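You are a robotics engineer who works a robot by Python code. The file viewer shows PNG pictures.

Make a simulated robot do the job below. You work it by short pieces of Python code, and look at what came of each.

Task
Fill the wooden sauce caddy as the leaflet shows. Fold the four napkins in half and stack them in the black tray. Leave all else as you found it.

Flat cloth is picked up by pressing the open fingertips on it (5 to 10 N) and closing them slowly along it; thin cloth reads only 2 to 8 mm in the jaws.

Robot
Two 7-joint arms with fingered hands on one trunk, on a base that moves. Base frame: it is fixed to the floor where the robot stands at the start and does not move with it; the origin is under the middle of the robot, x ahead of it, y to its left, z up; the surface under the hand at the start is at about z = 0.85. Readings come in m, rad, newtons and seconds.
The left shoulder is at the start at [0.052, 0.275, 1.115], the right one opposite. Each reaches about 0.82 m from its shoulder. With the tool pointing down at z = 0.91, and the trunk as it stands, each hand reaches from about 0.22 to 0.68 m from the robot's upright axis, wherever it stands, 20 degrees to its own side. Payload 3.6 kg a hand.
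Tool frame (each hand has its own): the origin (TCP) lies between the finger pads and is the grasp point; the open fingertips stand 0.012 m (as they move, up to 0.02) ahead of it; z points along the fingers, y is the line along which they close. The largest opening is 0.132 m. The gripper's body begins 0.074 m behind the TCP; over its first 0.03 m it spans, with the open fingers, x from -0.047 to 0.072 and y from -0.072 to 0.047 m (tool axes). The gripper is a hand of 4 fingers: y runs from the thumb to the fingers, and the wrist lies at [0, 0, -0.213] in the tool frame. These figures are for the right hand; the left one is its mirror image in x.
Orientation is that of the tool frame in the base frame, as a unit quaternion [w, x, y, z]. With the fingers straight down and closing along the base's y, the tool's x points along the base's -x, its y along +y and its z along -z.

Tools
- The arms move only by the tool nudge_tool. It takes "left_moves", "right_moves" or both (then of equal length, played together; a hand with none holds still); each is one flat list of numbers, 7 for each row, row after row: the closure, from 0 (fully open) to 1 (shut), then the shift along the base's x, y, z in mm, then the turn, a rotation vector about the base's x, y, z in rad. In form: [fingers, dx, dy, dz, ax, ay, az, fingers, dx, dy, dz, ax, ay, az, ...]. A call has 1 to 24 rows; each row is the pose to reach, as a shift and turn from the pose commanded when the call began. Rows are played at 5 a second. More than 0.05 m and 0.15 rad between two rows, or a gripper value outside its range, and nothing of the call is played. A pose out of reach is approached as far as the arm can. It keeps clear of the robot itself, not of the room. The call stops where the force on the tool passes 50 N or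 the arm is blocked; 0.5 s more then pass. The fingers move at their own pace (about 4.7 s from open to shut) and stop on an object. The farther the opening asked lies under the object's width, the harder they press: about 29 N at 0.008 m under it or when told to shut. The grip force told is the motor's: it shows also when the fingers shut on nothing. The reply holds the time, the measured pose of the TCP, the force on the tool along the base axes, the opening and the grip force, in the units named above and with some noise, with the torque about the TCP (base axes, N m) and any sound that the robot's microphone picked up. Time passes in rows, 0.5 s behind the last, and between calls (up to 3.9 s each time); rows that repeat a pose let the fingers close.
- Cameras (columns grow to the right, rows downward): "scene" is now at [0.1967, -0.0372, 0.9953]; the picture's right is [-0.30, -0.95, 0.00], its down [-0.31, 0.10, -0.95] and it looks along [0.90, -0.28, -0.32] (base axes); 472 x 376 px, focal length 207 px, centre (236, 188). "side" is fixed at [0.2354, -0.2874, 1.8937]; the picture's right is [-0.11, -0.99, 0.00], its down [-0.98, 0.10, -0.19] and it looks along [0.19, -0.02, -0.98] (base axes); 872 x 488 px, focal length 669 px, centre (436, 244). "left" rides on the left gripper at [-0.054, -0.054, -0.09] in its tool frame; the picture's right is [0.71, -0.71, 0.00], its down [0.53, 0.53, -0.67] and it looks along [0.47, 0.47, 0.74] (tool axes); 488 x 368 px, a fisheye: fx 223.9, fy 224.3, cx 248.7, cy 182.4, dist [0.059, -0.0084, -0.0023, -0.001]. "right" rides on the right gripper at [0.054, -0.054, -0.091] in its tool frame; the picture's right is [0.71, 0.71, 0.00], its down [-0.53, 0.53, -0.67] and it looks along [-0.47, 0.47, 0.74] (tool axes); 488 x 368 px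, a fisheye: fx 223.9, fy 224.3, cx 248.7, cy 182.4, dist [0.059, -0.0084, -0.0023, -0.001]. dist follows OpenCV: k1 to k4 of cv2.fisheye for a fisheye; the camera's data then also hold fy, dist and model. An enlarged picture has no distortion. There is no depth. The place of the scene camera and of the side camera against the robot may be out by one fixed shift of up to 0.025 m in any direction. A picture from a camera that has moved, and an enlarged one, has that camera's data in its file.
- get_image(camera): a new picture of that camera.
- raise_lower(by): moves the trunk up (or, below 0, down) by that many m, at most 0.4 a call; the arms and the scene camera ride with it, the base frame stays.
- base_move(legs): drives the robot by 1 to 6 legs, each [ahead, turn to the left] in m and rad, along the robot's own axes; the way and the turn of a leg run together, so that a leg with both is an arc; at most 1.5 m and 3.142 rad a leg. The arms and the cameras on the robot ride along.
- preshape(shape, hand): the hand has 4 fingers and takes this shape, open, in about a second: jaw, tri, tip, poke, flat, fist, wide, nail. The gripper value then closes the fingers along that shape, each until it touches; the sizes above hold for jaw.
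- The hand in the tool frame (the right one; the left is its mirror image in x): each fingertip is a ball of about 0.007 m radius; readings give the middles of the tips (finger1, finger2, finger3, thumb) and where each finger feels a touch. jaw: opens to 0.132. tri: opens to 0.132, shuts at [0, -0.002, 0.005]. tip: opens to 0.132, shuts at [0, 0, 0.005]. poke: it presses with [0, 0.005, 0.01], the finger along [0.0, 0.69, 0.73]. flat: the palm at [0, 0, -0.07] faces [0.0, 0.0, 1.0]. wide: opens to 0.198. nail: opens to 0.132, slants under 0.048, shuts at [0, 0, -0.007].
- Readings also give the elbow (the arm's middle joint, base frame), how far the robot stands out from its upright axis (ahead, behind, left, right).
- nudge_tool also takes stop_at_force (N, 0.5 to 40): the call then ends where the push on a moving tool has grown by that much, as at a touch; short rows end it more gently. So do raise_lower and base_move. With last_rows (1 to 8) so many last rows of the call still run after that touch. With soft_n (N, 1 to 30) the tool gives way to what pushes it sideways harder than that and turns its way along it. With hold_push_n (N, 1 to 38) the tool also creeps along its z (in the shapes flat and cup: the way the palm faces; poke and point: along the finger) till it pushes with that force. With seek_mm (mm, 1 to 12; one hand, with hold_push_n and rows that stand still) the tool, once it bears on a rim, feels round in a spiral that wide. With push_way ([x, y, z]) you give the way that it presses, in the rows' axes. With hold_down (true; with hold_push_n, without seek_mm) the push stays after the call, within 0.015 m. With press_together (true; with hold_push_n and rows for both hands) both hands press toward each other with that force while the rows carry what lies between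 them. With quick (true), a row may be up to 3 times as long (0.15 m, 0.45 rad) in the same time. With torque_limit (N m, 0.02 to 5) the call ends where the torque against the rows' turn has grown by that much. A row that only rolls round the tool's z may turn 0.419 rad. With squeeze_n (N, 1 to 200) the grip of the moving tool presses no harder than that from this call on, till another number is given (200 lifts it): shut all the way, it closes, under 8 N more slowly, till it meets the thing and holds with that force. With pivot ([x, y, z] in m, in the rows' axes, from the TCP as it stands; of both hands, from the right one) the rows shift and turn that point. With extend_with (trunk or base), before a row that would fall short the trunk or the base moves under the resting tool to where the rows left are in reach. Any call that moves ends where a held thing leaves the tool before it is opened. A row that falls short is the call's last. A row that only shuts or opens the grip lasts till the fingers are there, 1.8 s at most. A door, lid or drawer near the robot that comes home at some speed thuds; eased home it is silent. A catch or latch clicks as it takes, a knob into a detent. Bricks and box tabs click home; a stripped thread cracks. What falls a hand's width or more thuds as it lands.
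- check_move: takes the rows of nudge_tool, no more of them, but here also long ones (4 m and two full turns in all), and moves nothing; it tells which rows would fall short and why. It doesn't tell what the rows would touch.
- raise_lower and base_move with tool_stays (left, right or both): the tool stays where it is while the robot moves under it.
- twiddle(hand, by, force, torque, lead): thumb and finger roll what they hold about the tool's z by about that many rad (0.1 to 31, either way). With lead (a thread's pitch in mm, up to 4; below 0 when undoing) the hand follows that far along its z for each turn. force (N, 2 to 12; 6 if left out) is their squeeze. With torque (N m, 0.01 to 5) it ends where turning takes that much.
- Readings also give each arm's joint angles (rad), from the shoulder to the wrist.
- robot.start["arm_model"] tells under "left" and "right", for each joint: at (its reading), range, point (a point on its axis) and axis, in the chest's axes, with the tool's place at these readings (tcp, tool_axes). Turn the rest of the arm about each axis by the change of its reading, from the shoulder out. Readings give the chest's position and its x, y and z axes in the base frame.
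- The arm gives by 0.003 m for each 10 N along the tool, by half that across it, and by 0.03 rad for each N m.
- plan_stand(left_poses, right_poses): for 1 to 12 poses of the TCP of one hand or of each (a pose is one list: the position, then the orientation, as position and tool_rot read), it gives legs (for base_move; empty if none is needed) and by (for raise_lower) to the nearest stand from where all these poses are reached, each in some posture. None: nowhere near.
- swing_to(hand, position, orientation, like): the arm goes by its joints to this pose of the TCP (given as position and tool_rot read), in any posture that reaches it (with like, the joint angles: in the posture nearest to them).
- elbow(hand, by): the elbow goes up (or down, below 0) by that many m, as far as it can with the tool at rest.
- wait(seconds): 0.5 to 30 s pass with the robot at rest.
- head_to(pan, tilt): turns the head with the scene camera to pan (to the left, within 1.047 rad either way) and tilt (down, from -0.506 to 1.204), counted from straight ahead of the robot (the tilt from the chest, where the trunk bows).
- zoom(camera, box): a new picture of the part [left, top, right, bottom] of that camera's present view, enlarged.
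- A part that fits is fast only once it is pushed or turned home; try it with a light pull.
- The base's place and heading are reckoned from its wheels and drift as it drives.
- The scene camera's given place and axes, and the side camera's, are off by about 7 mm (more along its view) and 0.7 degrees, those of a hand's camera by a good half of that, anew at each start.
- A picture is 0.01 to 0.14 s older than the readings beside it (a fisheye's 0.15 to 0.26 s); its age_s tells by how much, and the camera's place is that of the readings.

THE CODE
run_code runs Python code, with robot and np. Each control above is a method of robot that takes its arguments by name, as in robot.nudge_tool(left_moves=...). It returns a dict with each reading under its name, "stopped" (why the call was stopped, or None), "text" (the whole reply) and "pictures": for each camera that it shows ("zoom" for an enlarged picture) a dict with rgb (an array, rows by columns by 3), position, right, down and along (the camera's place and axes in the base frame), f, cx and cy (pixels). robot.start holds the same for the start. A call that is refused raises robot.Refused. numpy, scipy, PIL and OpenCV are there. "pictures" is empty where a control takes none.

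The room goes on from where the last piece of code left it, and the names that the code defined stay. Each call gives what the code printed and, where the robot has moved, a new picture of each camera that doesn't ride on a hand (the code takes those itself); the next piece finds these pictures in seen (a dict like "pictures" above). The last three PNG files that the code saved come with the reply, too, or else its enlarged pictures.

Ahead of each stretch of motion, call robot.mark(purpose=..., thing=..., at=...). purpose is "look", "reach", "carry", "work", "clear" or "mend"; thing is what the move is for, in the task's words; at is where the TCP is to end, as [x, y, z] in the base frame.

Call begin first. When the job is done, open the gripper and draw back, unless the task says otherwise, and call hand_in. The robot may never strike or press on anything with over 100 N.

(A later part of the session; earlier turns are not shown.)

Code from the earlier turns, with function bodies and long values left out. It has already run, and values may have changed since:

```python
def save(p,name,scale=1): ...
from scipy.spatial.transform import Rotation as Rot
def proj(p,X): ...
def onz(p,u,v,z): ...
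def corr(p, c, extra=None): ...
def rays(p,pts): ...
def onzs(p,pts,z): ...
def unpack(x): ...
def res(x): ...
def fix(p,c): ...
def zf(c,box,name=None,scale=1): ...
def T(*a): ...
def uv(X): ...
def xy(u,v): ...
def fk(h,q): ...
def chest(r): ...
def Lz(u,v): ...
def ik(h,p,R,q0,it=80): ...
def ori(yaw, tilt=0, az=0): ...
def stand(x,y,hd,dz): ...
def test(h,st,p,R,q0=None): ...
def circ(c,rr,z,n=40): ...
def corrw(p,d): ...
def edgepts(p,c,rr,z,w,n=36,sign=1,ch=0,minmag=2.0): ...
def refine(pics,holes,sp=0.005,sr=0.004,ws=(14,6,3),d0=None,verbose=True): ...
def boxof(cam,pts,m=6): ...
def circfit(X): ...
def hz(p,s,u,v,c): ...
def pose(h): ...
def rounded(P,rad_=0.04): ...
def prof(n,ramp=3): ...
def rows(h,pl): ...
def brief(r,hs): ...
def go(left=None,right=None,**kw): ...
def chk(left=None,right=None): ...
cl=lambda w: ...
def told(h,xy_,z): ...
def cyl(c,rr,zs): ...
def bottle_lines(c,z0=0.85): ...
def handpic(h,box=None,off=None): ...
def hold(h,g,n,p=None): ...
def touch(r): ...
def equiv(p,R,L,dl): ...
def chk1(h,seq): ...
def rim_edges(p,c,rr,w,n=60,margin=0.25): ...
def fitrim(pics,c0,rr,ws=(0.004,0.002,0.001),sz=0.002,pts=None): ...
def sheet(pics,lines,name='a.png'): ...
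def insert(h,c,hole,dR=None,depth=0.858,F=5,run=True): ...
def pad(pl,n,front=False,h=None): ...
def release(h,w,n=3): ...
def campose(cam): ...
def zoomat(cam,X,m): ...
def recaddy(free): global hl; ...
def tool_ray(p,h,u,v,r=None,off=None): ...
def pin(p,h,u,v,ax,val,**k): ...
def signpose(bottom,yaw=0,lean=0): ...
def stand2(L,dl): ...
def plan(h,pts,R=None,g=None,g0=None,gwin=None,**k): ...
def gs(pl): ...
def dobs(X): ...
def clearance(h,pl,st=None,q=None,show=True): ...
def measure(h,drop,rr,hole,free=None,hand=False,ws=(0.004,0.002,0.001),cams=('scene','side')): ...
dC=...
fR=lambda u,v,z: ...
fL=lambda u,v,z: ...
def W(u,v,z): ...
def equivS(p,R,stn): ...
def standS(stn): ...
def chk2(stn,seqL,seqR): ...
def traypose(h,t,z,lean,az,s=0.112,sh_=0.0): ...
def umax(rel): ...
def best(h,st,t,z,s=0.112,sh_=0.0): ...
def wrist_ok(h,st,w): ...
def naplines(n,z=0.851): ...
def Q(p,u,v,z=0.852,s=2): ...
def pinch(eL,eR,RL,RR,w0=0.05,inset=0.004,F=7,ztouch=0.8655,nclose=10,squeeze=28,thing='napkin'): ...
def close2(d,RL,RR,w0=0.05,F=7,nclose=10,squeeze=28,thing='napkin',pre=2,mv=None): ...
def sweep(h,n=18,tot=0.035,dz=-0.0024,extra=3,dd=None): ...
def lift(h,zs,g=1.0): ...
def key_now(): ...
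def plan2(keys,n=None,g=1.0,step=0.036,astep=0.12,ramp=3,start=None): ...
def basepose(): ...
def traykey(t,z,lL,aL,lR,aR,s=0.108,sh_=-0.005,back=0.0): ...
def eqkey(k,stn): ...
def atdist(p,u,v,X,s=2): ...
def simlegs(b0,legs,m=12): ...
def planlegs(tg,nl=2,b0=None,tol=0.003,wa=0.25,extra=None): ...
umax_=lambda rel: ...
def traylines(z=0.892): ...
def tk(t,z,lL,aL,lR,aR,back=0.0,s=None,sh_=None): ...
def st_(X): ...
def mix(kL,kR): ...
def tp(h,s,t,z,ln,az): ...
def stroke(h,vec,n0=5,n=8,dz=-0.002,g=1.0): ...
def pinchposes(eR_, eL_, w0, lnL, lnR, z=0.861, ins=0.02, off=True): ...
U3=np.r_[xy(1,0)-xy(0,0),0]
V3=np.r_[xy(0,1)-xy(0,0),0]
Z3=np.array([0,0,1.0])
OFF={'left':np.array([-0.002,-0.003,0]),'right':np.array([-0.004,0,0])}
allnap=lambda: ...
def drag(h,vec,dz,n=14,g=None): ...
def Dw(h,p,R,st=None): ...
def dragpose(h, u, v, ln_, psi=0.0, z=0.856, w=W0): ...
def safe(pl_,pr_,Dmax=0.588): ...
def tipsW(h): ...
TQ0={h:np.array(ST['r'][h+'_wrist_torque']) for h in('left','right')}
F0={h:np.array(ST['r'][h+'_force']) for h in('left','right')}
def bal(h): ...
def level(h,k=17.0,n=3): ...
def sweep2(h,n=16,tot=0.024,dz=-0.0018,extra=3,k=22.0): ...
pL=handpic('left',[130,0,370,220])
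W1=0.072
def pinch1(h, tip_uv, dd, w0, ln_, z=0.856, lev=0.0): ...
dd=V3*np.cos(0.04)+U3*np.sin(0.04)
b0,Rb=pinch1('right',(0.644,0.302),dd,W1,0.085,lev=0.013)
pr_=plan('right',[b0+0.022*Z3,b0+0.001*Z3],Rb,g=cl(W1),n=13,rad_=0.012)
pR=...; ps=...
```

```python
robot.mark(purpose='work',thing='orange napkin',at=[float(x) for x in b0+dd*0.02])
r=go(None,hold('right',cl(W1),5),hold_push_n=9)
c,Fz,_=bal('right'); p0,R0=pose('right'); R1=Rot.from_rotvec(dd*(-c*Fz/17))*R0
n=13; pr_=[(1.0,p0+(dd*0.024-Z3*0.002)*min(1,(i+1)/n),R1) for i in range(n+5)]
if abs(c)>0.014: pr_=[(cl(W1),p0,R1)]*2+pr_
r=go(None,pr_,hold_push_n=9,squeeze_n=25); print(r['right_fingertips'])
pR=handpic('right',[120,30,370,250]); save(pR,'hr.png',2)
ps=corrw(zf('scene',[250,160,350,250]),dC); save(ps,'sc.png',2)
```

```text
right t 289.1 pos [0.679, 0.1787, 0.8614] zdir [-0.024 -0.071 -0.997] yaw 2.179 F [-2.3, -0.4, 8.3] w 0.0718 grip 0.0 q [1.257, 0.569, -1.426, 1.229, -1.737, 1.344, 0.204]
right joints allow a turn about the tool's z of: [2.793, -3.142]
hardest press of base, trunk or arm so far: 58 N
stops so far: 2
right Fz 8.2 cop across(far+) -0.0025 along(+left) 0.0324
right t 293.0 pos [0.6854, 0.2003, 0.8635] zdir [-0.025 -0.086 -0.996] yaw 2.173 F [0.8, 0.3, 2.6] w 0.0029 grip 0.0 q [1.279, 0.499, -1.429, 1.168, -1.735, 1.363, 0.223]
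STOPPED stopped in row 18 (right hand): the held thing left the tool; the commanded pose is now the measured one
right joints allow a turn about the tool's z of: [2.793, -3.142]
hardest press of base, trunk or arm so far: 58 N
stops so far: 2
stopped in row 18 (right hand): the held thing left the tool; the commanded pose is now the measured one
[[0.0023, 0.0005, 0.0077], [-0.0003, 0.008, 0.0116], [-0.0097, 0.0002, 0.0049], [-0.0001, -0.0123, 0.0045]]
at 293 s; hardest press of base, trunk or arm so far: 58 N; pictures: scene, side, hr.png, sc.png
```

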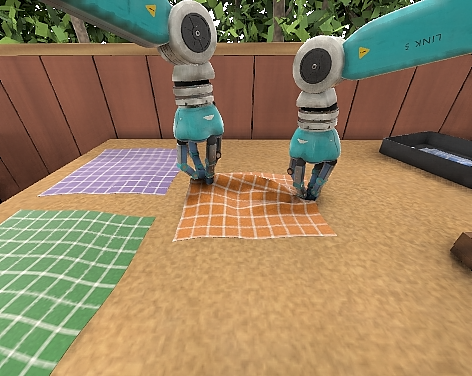

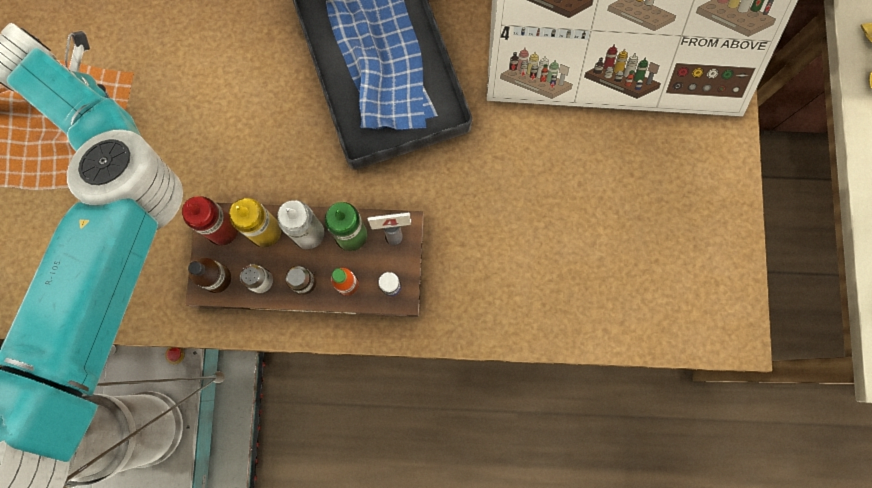

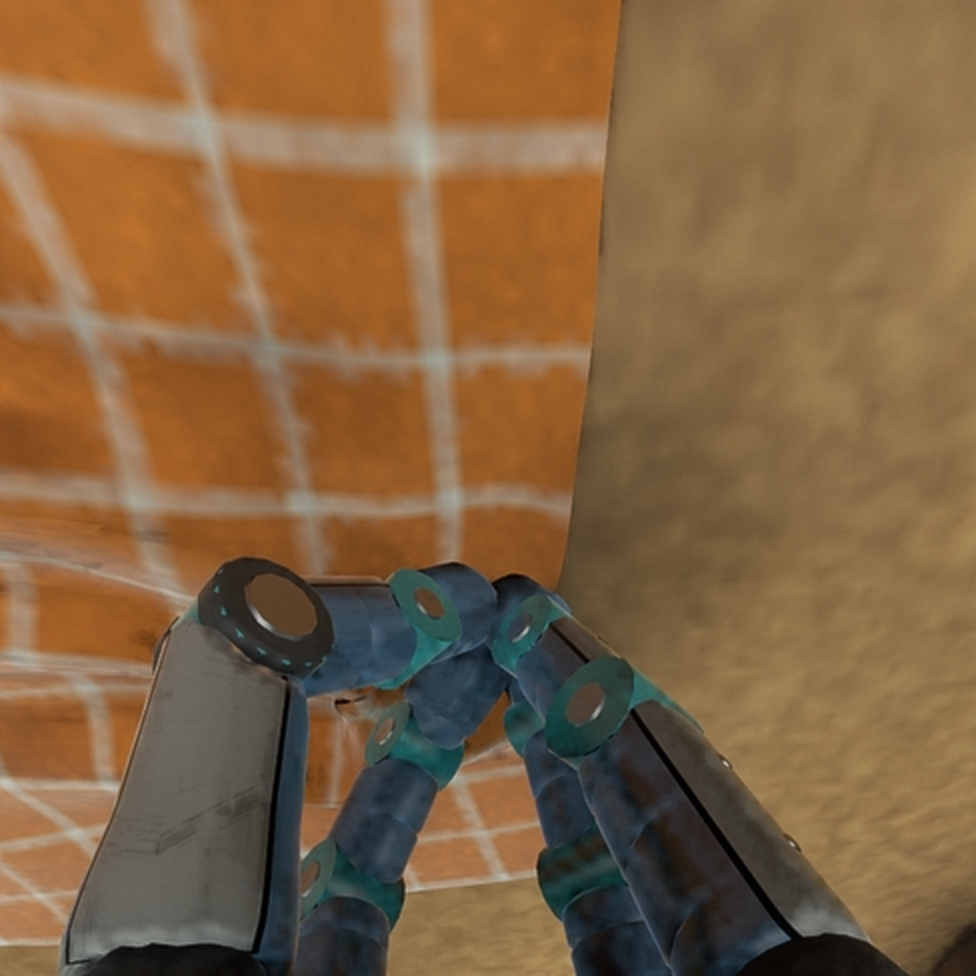

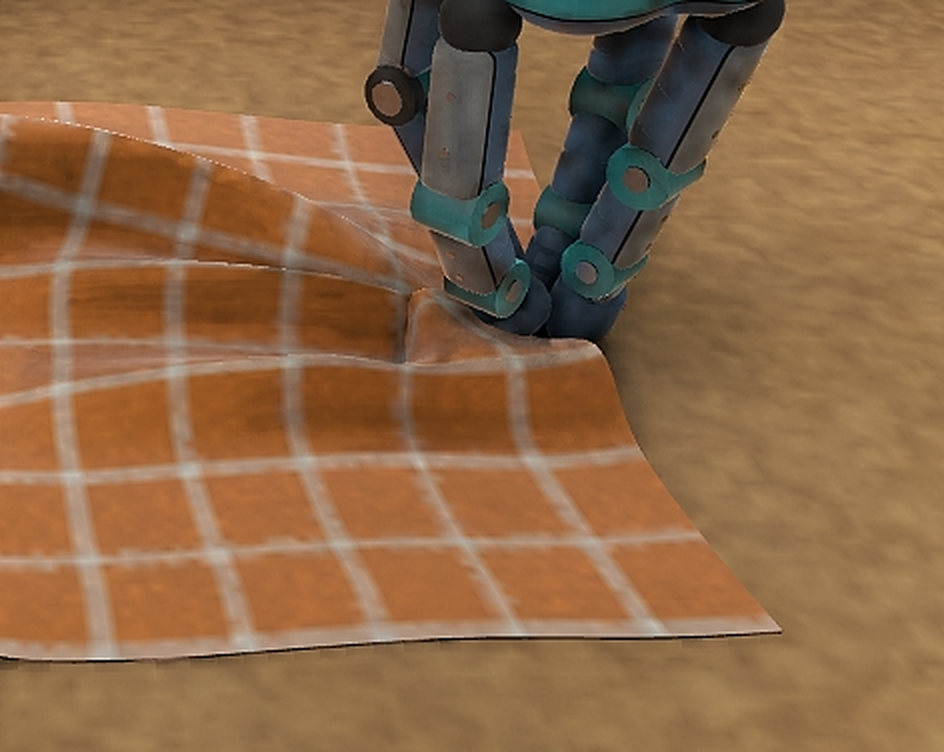

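```python
pr_=lift('right',[0.002,0.006,0.013,0.022,0.03])
robot.mark(purpose='work',thing='orange napkin',at=[float(x) for x in pr_[-1][1]])
r=go(None,pr_); print(r['right_fingertips'])
pR=handpic('right',[120,0,370,230]); save(pR,'hr.png',2)
ps=corrw(zf('scene',[250,160,350,250]),dC); save(ps,'sc.png',2)
```

```text
right t 294.6 pos [0.6854, 0.2001, 0.8931] zdir [-0.027 -0.085 -0.996] yaw 2.171 F [0.0, 0.0, -0.2] w 0.0 grip 3.1 q [1.319, 0.538, -1.41, 1.225, -1.709, 1.408, 0.243]
right joints allow a turn about the tool's z of: [2.793, -3.142]
hardest press of base, trunk or arm so far: 58 N
stops so far: 2
[[0.0052, 0.0, 0.0071], [-0.0001, 0.0096, 0.0091], [-0.0069, 0.0, 0.0084], [0.0005, -0.0082, 0.007]]
at 295 s; hardest press of base, trunk or arm so far: 58 N; pictures: scene, side, hr.png, sc.png
```

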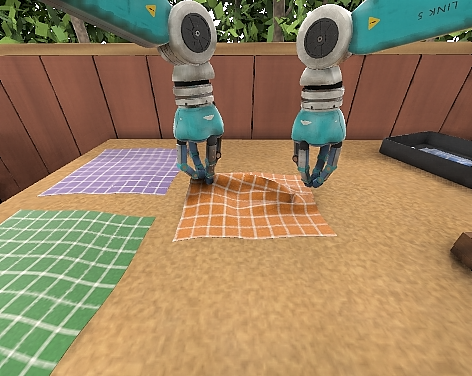

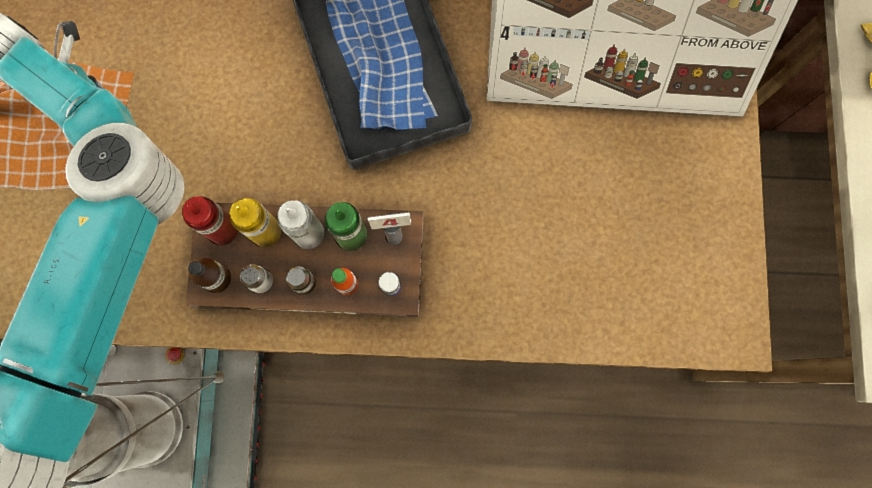

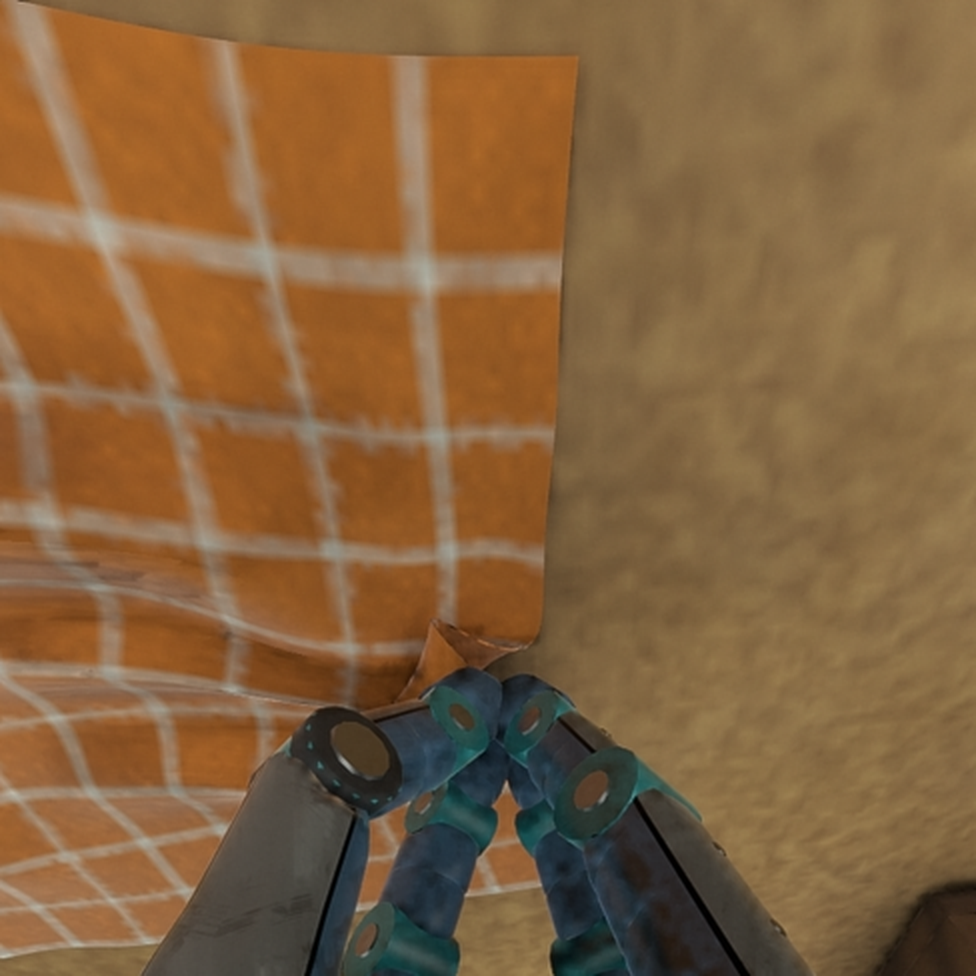

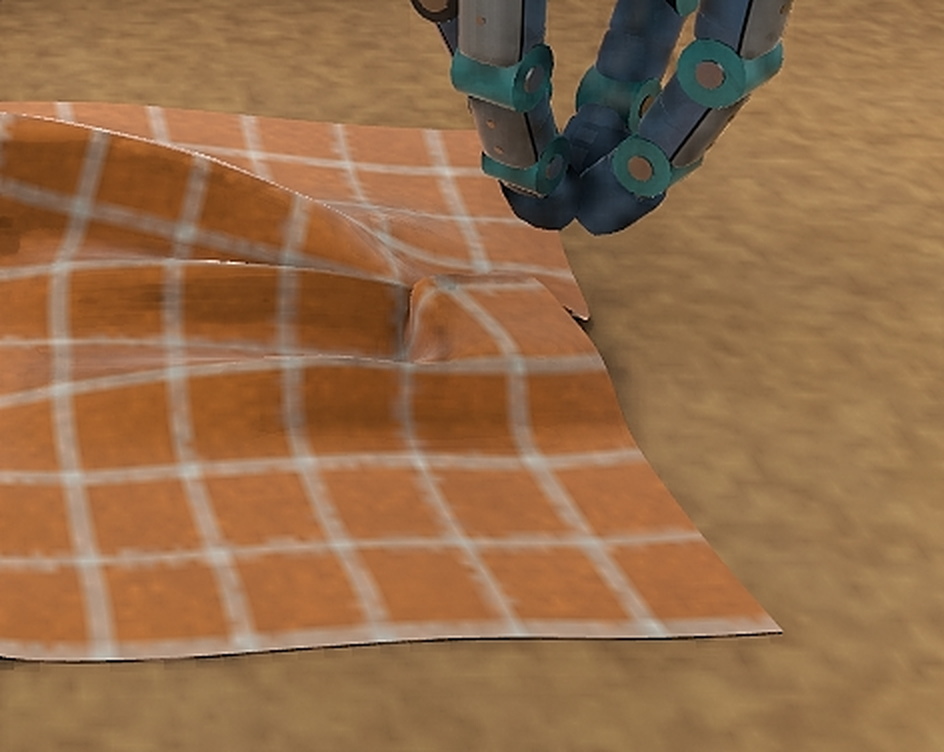

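```python
for nm,a,z in(('hem',(782,631),.851),('l1',(703,535),.851),('l2',(638,455),.851),('l2c9',(530,460),.851),('l3c9',(515,363),.856),('l3',(603,362),.856),('l4c9',(445,287),.866)): print(nm,Q(ps,*a,z=z).round(4))
for nm,a in(('l7',(543,555)),('l7c9',(445,550)),('l8c9',(433,437)),('l9c9',(422,272)),('hem',(578,57)),('l6',(540,640))): print(nm,Q(pR,*a,z=0.852).round(4))
X,e=T((ps,2,482,268),(pR,2,445,550)); print(uv(X),X[2],e)
```

```text
hem [0.5438 0.2769]
l1 [0.5702 0.2824]
l2 [0.5952 0.2875]
l2c9 [0.5928 0.3107]
l3c9 [0.6207 0.3077]
l3 [0.6217 0.2881]
l4c9 [0.6358 0.3214]
l7 [0.6698 0.2833]
l7c9 [0.6726 0.3041]
l8c9 [0.6943 0.3039]
l9c9 [0.7185 0.3027]
hem [0.7405 0.2781]
l6 [0.6489 0.2841]
[0.671  0.3033] 0.8490612477072779 [1. 1.]
at 295 s; hardest press of base, trunk or arm so far: 58 N; pictures: none, as the robot has not moved
```

```python
W1=0.058
b0,Rb=pinch1('right',(0.6435,0.306),dd,W1,0.09,lev=0.014); a0=b0+dd*0.2
pr_=plan('right',[b0+0.02*Z3,b0+0.001*Z3],Rb,g=cl(W1),n=11,rad_=0.012)
if safe(None,pr_):
    robot.mark(purpose='mend',thing='orange napkin',at=[float(x) for x in b0])
    r=go(None,pr_); TQ0['right']=np.array(r['right_wrist_torque']); F0['right']=np.array(r['right_force']); print(r['right_fingertips'])
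    r=go(None,hold('right',cl(W1),4),hold_push_n=7)
    c,Fz,_=bal('right'); p0,R0=pose('right'); R1=Rot.from_rotvec(dd*(-c*Fz/14))*R0
    n=13; pr_=[(0.0,p0+(-dd*0.025+Z3*0.002)*min(1,(i+1)/n),R1) for i in range(n+2)]
    r=go(None,pr_,hold_push_n=7); print(r['right_fingertips']); bal('right')
    pR=handpic('right',[100,10,380,260]); save(pR,'hr.png',2)
    ps=corrw(zf('scene',[250,160,350,250]),dC); save(ps,'sc.png',2)
```

```text
right Dmax 0.529 q2min 0.53 clear [0.209 0.195 0.291 0.076] g 0.56 0.56
every row is in reach
right t 297.2 pos [0.6792, 0.1872, 0.8643] zdir [-0.027 -0.085 -0.996] yaw 2.171 F [-0.1, 0.1, 0.1] w 0.0579 grip 0.0 q [1.269, 0.546, -1.431, 1.223, -1.738, 1.36, 0.23]
right joints allow a turn about the tool's z of: [2.793, -3.142]
hardest press of base, trunk or arm so far: 58 N
stops so far: 2
[[0.0359, 0.0003, 0.0058], [-0.0001, 0.0359, 0.0052], [-0.0356, -0.0007, 0.0056], [0.0002, -0.0356, 0.0046]]
right t 298.2 pos [0.6802, 0.1873, 0.8612] zdir [-0.025 -0.077 -0.997] yaw 2.174 F [-1.3, -0.4, 7.1] w 0.0582 grip 0.1 q [1.264, 0.543, -1.429, 1.211, -1.738, 1.349, 0.222]
right joints allow a turn about the tool's z of: [2.793, -3.142]
hardest press of base, trunk or arm so far: 58 N
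stops so far: 2
right Fz 7.0 cop across(far+) -0.0033 along(+left) 0.0293
right t 301.7 pos [0.6758, 0.1651, 0.8615] zdir [-0.022 -0.072 -0.997] yaw 2.181 F [0.1, 3.8, 6.5] w 0.1304 grip 0.1 q [1.246, 0.609, -1.428, 1.262, -1.738, 1.337, 0.197]
right_touch: [-, -, -, [0.0004, -0.0722, 0.0111]]
right joints allow a turn about the tool's z of: [2.793, -3.142]
hardest press of base, trunk or arm so far: 58 N
stops so far: 2
[[0.073, 0.0003, 0.0055], [0.0004, 0.0728, 0.0049], [-0.072, -0.0002, 0.0065], [0.0001, -0.0711, 0.0048]]
right Fz 6.4 cop across(far+) 0.0146 along(+left) 0.0481
at 302 s; hardest press of base, trunk or arm so far: 58 N; pictures: scene, side, hr.png, sc.png
```

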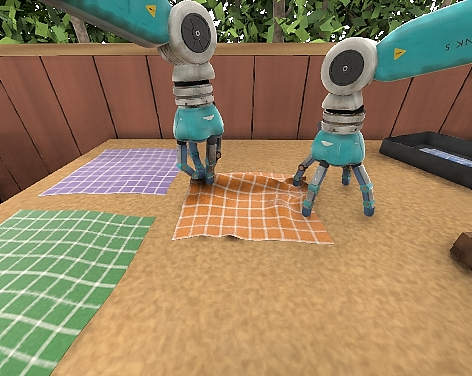

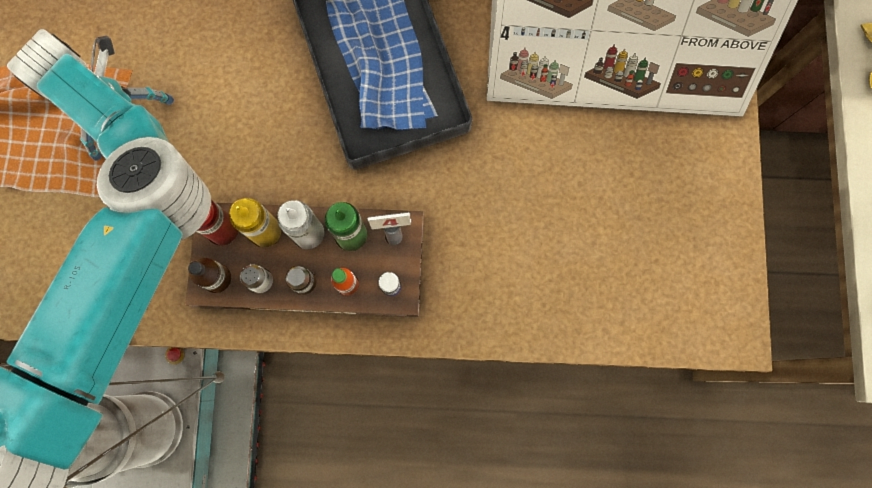

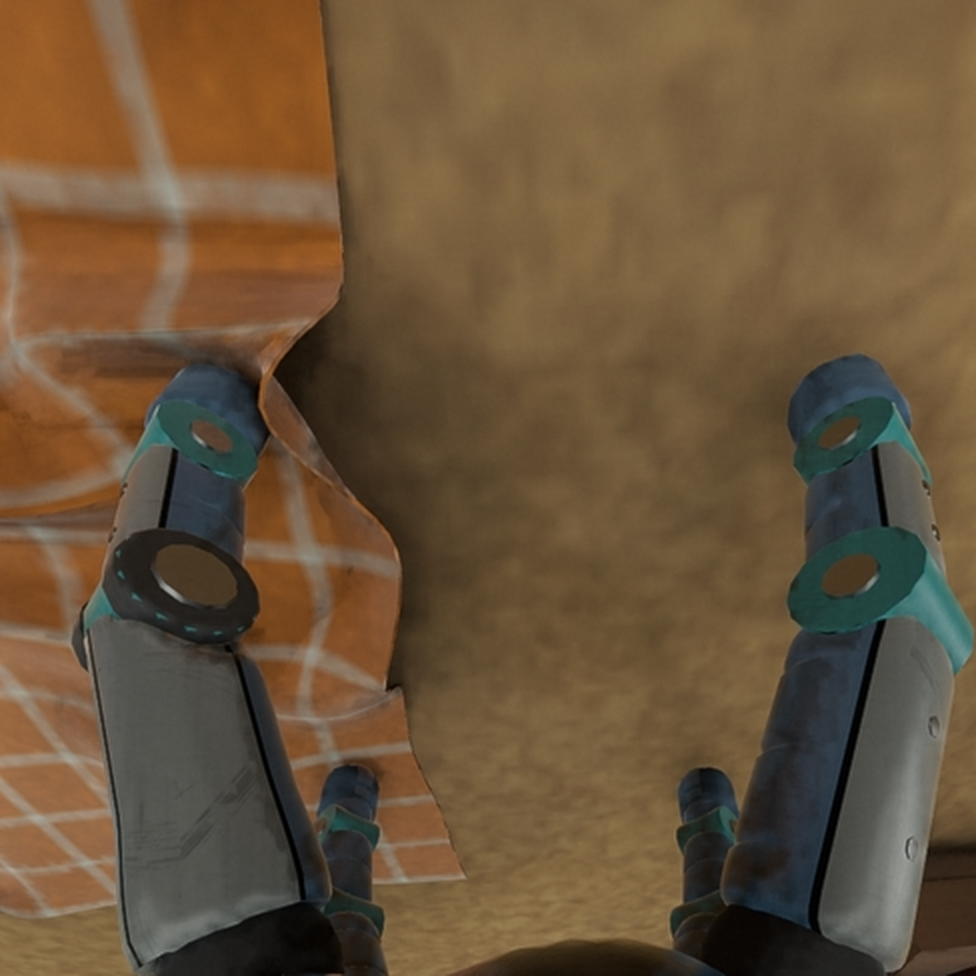

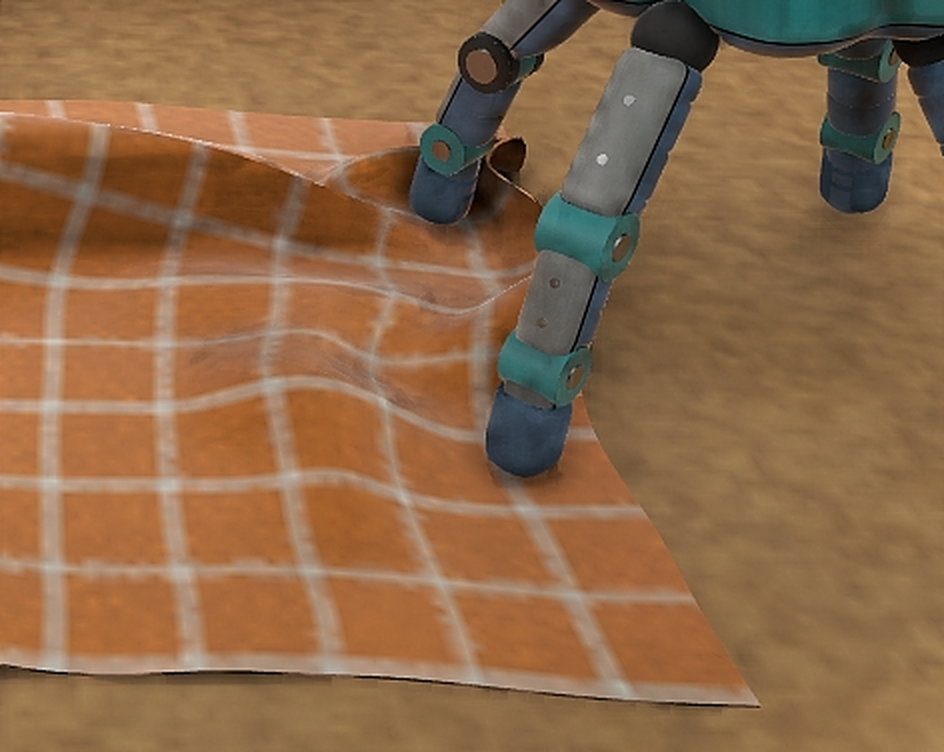

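```python
c,Fz,_=bal('right'); p0,R0=pose('right'); R1=Rot.from_rotvec(dd*(-c*Fz/24))*R0
W2=0.056; n=13
pr_=[(0.0,p0-0.001*Z3,R1)]*2+[(cl(W2),p0+(dd*0.021-Z3*0.002-U3*0.004)*min(1,(i+1)/n)-0.001*Z3,R1) for i in range(n+1)]
robot.mark(purpose='work',thing='orange napkin',at=[float(x) for x in pr_[-1][1]])
r=go(None,pr_,hold_push_n=10); print(r['right_fingertips']); bal('right')
pR=handpic('right',[100,10,380,260]); save(pR,'hr.png',2)
ps=corrw(zf('scene',[250,160,350,250]),dC); save(ps,'sc.png',2)
```

```text
right Fz 6.4 cop across(far+) 0.0146 along(+left) 0.0481
right t 304.6 pos [0.6738, 0.1744, 0.8598] zdir [-0.019 -0.085 -0.996] yaw 2.174 F [-3.9, -4.3, 12.7] w 0.0546 grip 0.1 q [1.251, 0.583, -1.435, 1.257, -1.749, 1.344, 0.229]
STOPPED stopped in row 12 (right hand): the held thing left the tool; the commanded pose is now the measured one
right_touch: [-, -, [-0.0306, -0.0036, 0.0112], -]
right joints allow a turn about the tool's z of: [2.793, -3.142]
hardest press of base, trunk or arm so far: 58 N
stops so far: 2
stopped in row 12 (right hand): the held thing left the tool; the commanded pose is now the measured one
[[0.0374, -0.0002, 0.0051], [-0.0003, 0.0342, 0.0048], [-0.0324, -0.0003, 0.0042], [0.0003, -0.0296, 0.004]]
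right Fz 12.6 cop across(far+) 0.0099 along(+left) 0.023
at 305 s; hardest press of base, trunk or arm so far: 58 N; pictures: scene, side, hr.png, sc.png
```

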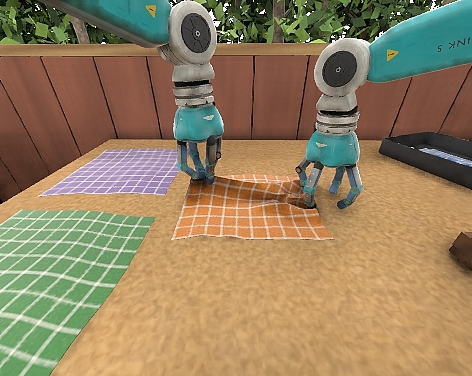

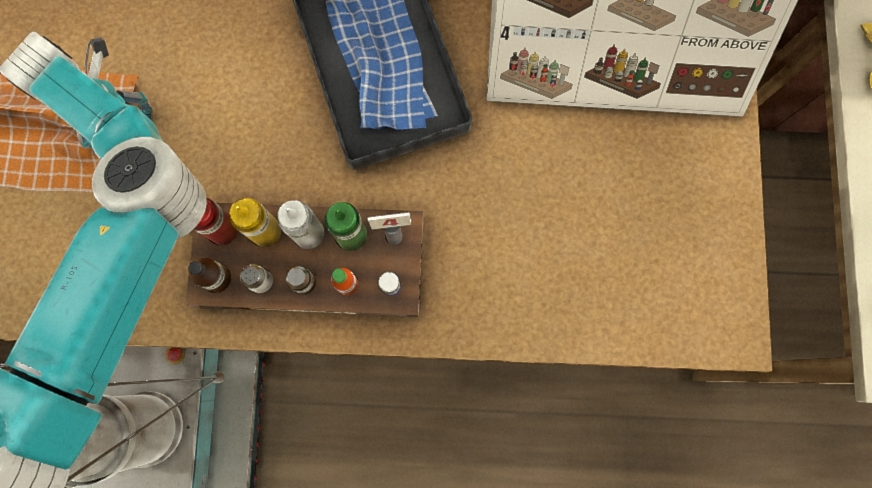

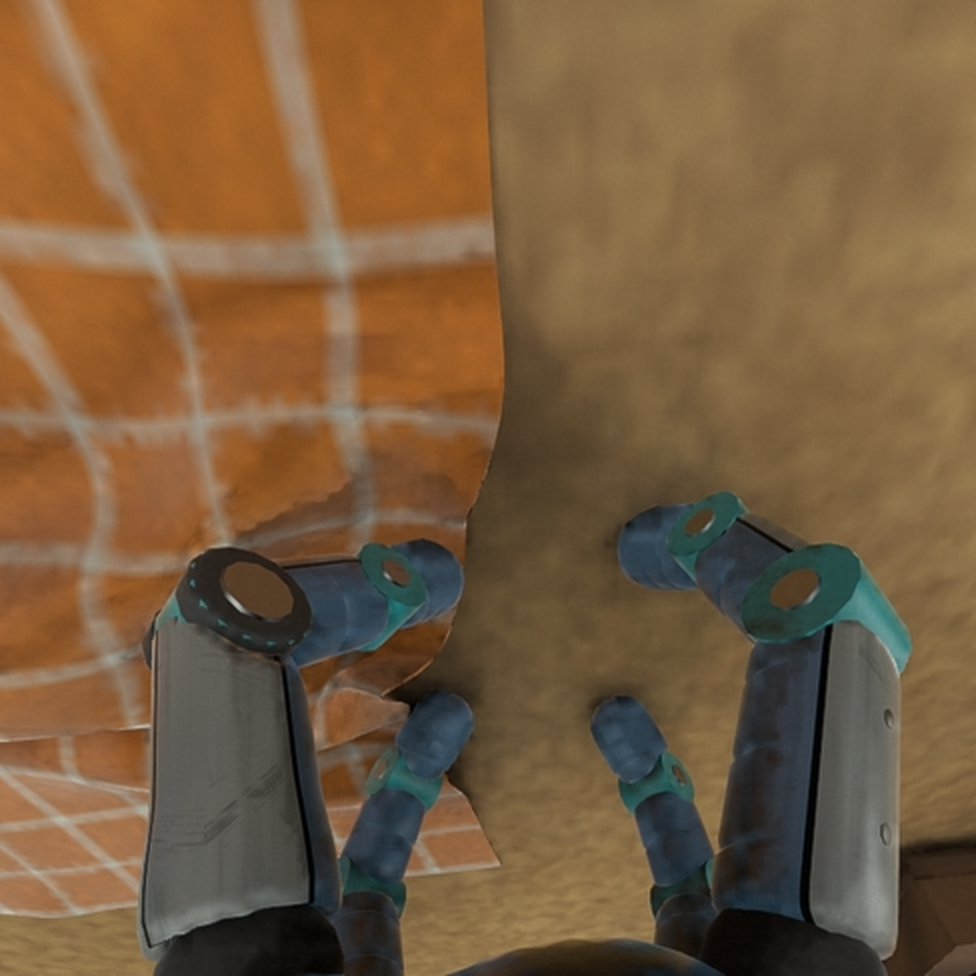

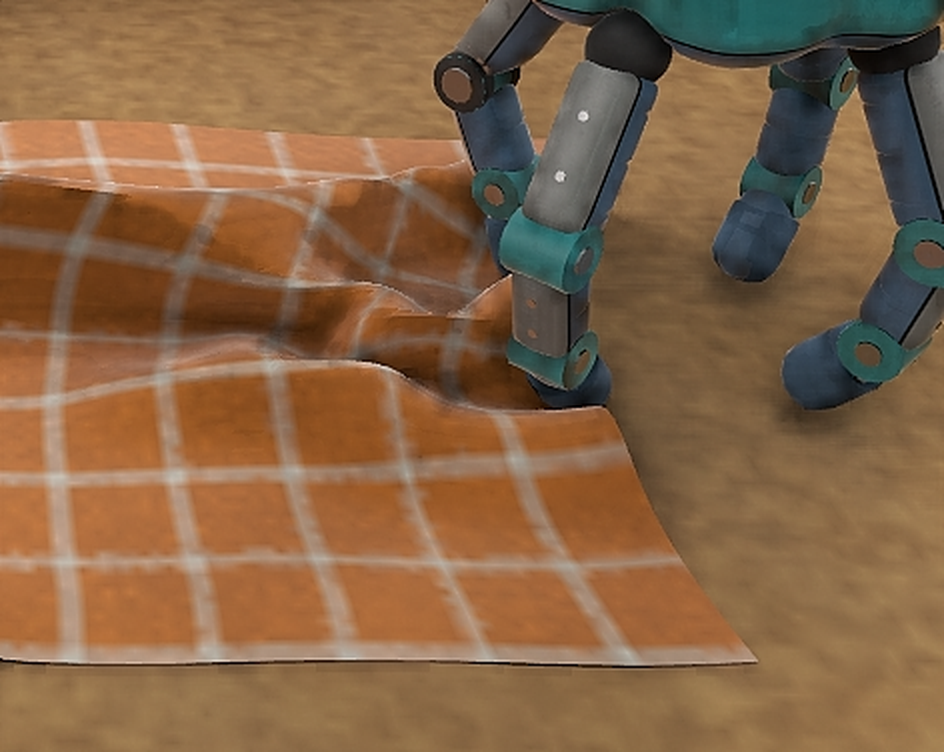

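```python
p0,R0=pose('right'); Rv=ori(np.arctan2(dd[1],dd[0])-np.pi/2+3*np.pi/4); Rv=Rot.from_rotvec(dd*0.012)*Rv
tgt=W(0.640,0.315,0.897)-OFF['right']
pr_=plan('right',[p0+0.028*Z3,tgt],Rv,g=cl(0.056),n=5,rad_=0.015,ramp=1)
if safe(None,pr_):
    robot.mark(purpose='mend',thing='orange napkin',at=[float(x) for x in tgt])
    r=go(None,pr_); print(r['right_fingertips'])
    pR=handpic('right',[130,60,350,240]); save(pR,'hr.png',2)
    ps=corrw(zf('scene',[240,165,340,235]),dC); save(ps,'sc.png',2)
    pL=handpic('left',[330,20,488,200]); save(pL,'hl.png',2)
```

```text
right Dmax 0.522 q2min 0.54 clear [0.194 0.181 0.277 0.074] g 0.58 0.58
every row is in reach
right t 306.8 pos [0.6825, 0.2223, 0.8912] zdir [-0.021  0.002 -1.   ] yaw 2.174 F [-0.2, -0.2, 0.0] w 0.0565 grip 0.1 q [1.299, 0.534, -1.377, 1.244, -1.686, 1.361, 0.248]
right joints allow a turn about the tool's z of: [2.793, -3.142]
hardest press of base, trunk or arm so far: 58 N
stops so far: 2
[[0.0352, -0.0001, 0.0048], [0.0005, 0.0351, 0.0041], [-0.0353, -0.0004, 0.0044], [-0.0004, -0.0348, 0.0054]]
at 307 s; hardest press of base, trunk or arm so far: 58 N; pictures: scene, side, hr.png, sc.png, hl.png
```

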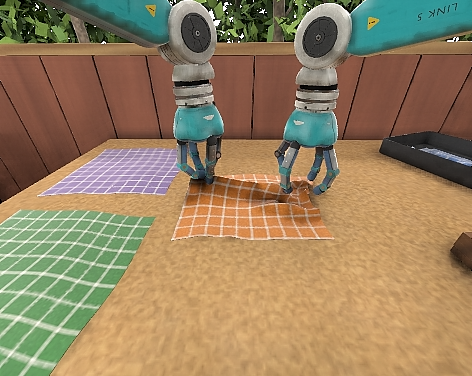

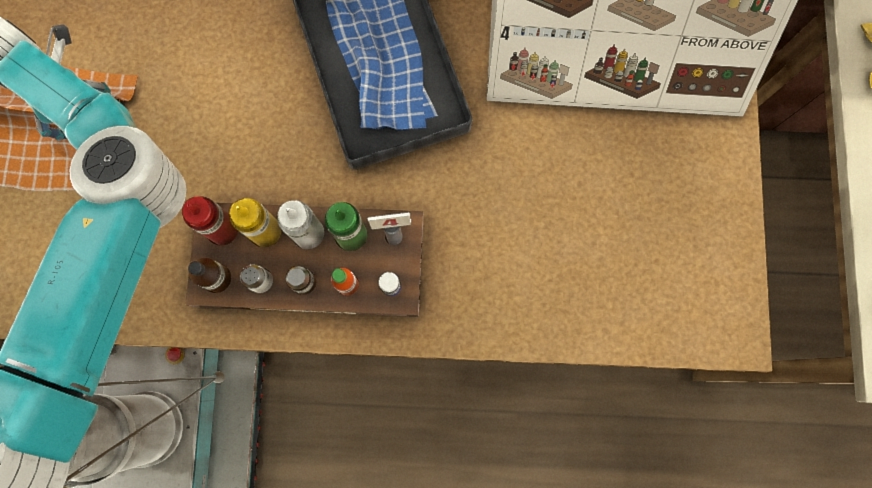

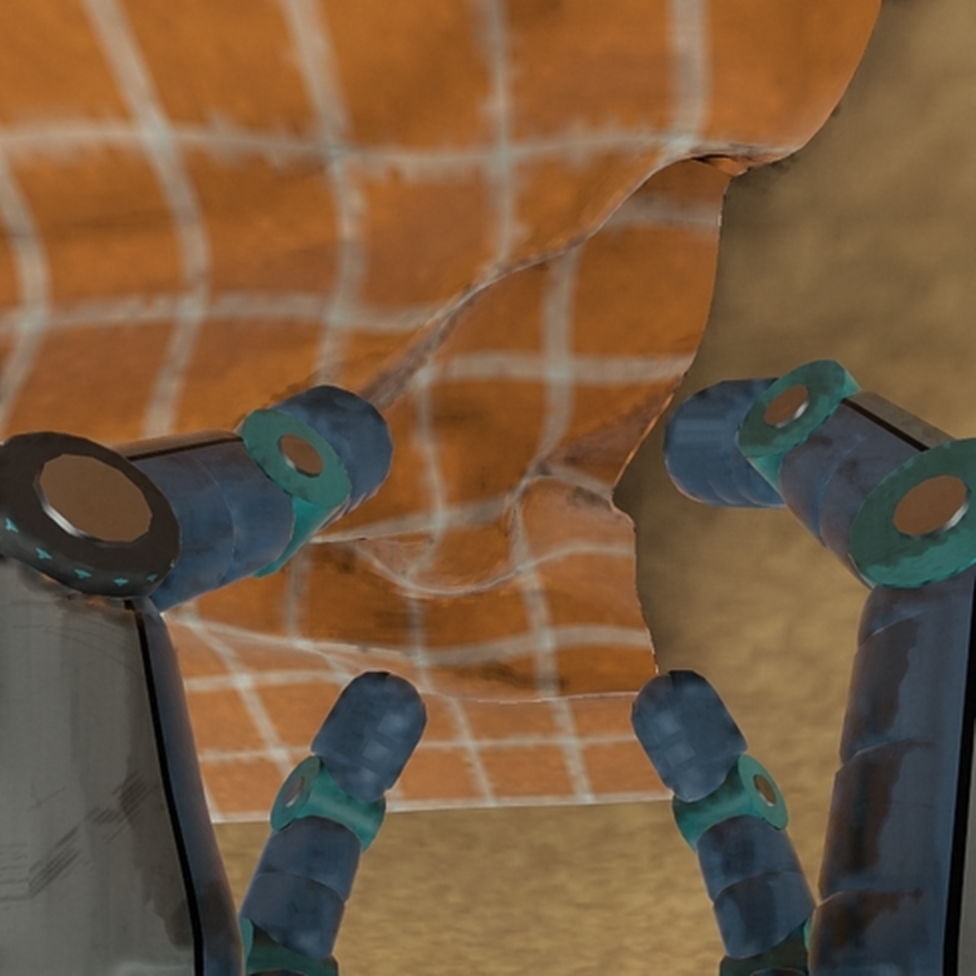

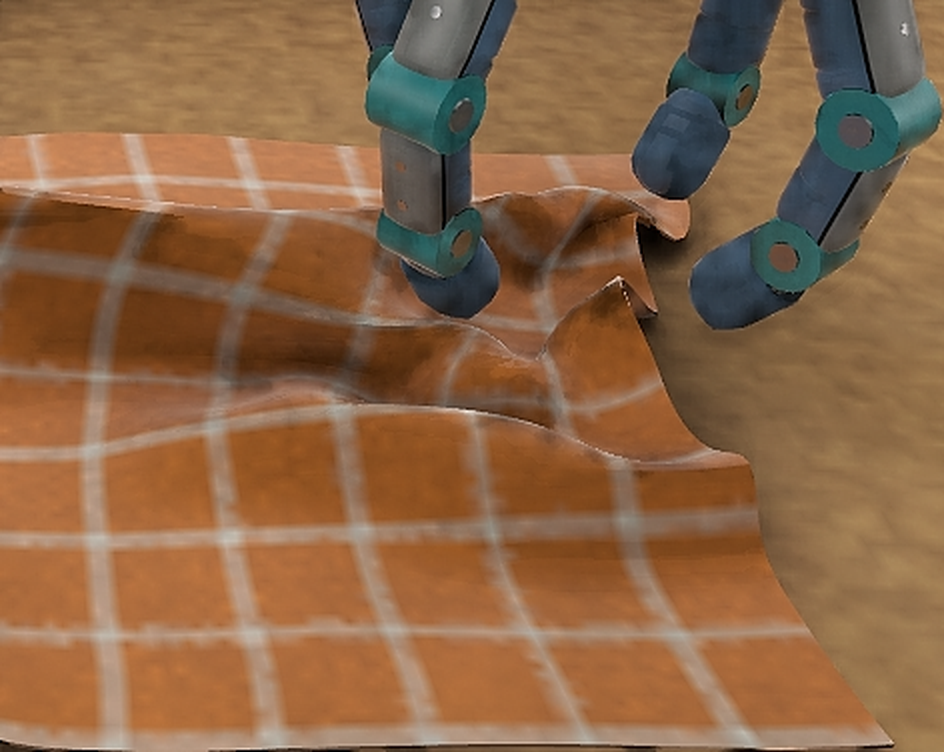

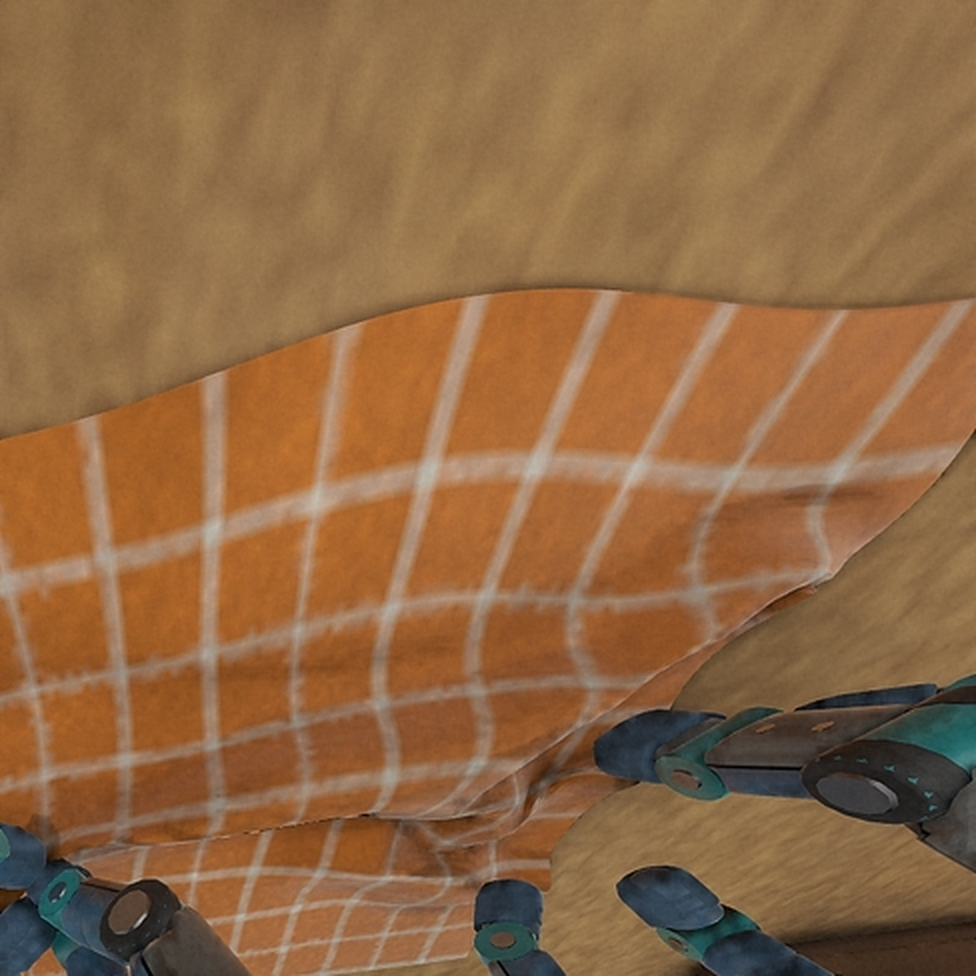

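```python
def epi(pa_,a,pb_,zs=(0.85,0.86,0.87,0.88)):
    out=[]
    for z in zs:
        X=onz(pa_,a[0]/2,a[1]/2,z); out.append((z,uv(X).round(3),(np.ravel(proj(pb_,X))*2).round(0)))
    return out
for nm,a in(('fin peak',(620,280)),('fin far foot',(657,315)),('l5c9',(545,355)),('l5c8',(470,330)),('l5c7',(365,322)),('l4c9',(560,408)),('l4 edge',(662,385)),('l3c9',(622,462)),('l4c8',(447,402)),('l6c9',(545,328)),('l5c6',(240,297))):
    print(nm); [print('   ',o) for o in epi(ps,a,pR)]
```

```text
fin peak
    (0.85, array([0.679, 0.291]), array([701., 248.]))
    (0.86, array([0.662, 0.297]), array([663., 385.]))
    (0.87, array([0.646, 0.303]), array([626., 513.]))
    (0.88, array([0.63 , 0.308]), array([592., 634.]))
fin far foot
    (0.85, array([0.664, 0.287]), array([721., 341.]))
    (0.86, array([0.649, 0.293]), array([684., 462.]))
    (0.87, array([0.633, 0.299]), array([648., 577.]))
    (0.88, array([0.618, 0.305]), array([615., 686.]))
l5c9
    (0.85, array([0.648, 0.314]), array([549., 439.]))
    (0.86, array([0.633, 0.319]), array([526., 545.]))
    (0.87, array([0.618, 0.324]), array([503., 646.]))
    (0.88, array([0.604, 0.329]), array([481., 743.]))
l5c8
    (0.85, array([0.657, 0.328]), array([463., 394.]))
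    (0.86, array([0.642, 0.333]), array([444., 506.]))
    (0.87, array([0.627, 0.337]), array([426., 614.]))
    (0.88, array([0.611, 0.341]), array([409., 716.]))
l5c7
    (0.85, array([0.66, 0.35]), array([327., 385.]))
    (0.86, array([0.644, 0.354]), array([317., 499.]))
    (0.87, array([0.629, 0.357]), array([308., 608.]))
    (0.88, array([0.614, 0.36 ]), array([299., 711.]))
l4c9
    (0.85, array([0.629, 0.316]), array([546., 530.]))
    (0.86, array([0.615, 0.32 ]), array([525., 622.]))
    (0.87, array([0.601, 0.325]), array([504., 711.]))
    (0.88, array([0.587, 0.33 ]), array([484., 797.]))
l4 edge
    (0.85, array([0.638, 0.293]), array([671., 486.]))
    (0.86, array([0.623, 0.298]), array([641., 584.]))
    (0.87, array([0.609, 0.304]), array([612., 679.]))
    (0.88, array([0.595, 0.31 ]), array([584., 770.]))
l3c9
    (0.85, array([0.611, 0.308]), array([589., 600.]))
    (0.86, array([0.598, 0.313]), array([566., 682.]))
    (0.87, array([0.585, 0.318]), array([544., 762.]))
    (0.88, array([0.572, 0.323]), array([523., 840.]))
l4c8
    (0.85, array([0.63 , 0.338]), array([426., 528.]))
    (0.86, array([0.616, 0.342]), array([412., 620.]))
    (0.87, array([0.602, 0.345]), array([398., 710.]))
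    (0.88, array([0.588, 0.349]), array([384., 796.]))
l6c9
    (0.85, array([0.658, 0.312]), array([561., 382.]))
    (0.86, array([0.643, 0.317]), array([535., 497.]))
    (0.87, array([0.628, 0.322]), array([511., 606.]))
    (0.88, array([0.613, 0.327]), array([488., 710.]))
l5c6
    (0.85, array([0.669, 0.377]), array([150., 337.]))
    (0.86, array([0.653, 0.379]), array([152., 459.]))
    (0.87, array([0.637, 0.381]), array([154., 574.]))
    (0.88, array([0.622, 0.383]), array([156., 684.]))
at 307 s; hardest press of base, trunk or arm so far: 58 N; pictures: none, as the robot has not moved
```

```python
W1=0.042
tgt=W(0.6405,0.333,0.8625)-OFF['right']
pr_=plan('right',[tgt+0.018*Z3,tgt],Rv,g=cl(W1),n=6,rad_=0.008,ramp=1)
if safe(None,pr_):
    robot.mark(purpose='mend',thing='orange napkin',at=[float(x) for x in tgt])
    r=go(None,pr_); print(r['right_fingertips'])
    r=go(None,hold('right',cl(W1),4),hold_push_n=6)
    pR=handpic('right',[150,80,340,240]); save(pR,'hr.png',2)
    ps=corrw(zf('scene',[255,170,335,230]),dC); save(ps,'sc.png',2)
```

```text
right Dmax 0.537 q2min 0.45 clear [0.234 0.224 0.31  0.078] g 0.68 0.68
every row is in reach
right t 308.4 pos [0.6847, 0.2393, 0.8626] zdir [-0.013  0.    -1.   ] yaw 2.177 F [0.0, 0.0, 0.2] w 0.0408 grip 0.0 q [1.271, 0.456, -1.4, 1.162, -1.717, 1.314, 0.244]
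right joints allow a turn about the tool's z of: [2.793, -3.142]
hardest press of base, trunk or arm so far: 58 N
stops so far: 2
[[0.0279, 0.0006, 0.0051], [-0.0001, 0.0268, 0.0052], [-0.027, -0.0002, 0.0056], [0.0001, -0.0278, 0.0056]]
right t 309.7 pos [0.6849, 0.2395, 0.8597] zdir [-0.01  -0.002 -1.   ] yaw 2.174 F [-1.1, -0.4, 6.9] w 0.043 grip 0.0 q [1.267, 0.45, -1.403, 1.154, -1.724, 1.309, 0.243]
right joints allow a turn about the tool's z of: [2.793, -3.142]
hardest press of base, trunk or arm so far: 58 N
stops so far: 2
at 310 s; hardest press of base, trunk or arm so far: 58 N; pictures: scene, side, hr.png, sc.png
```

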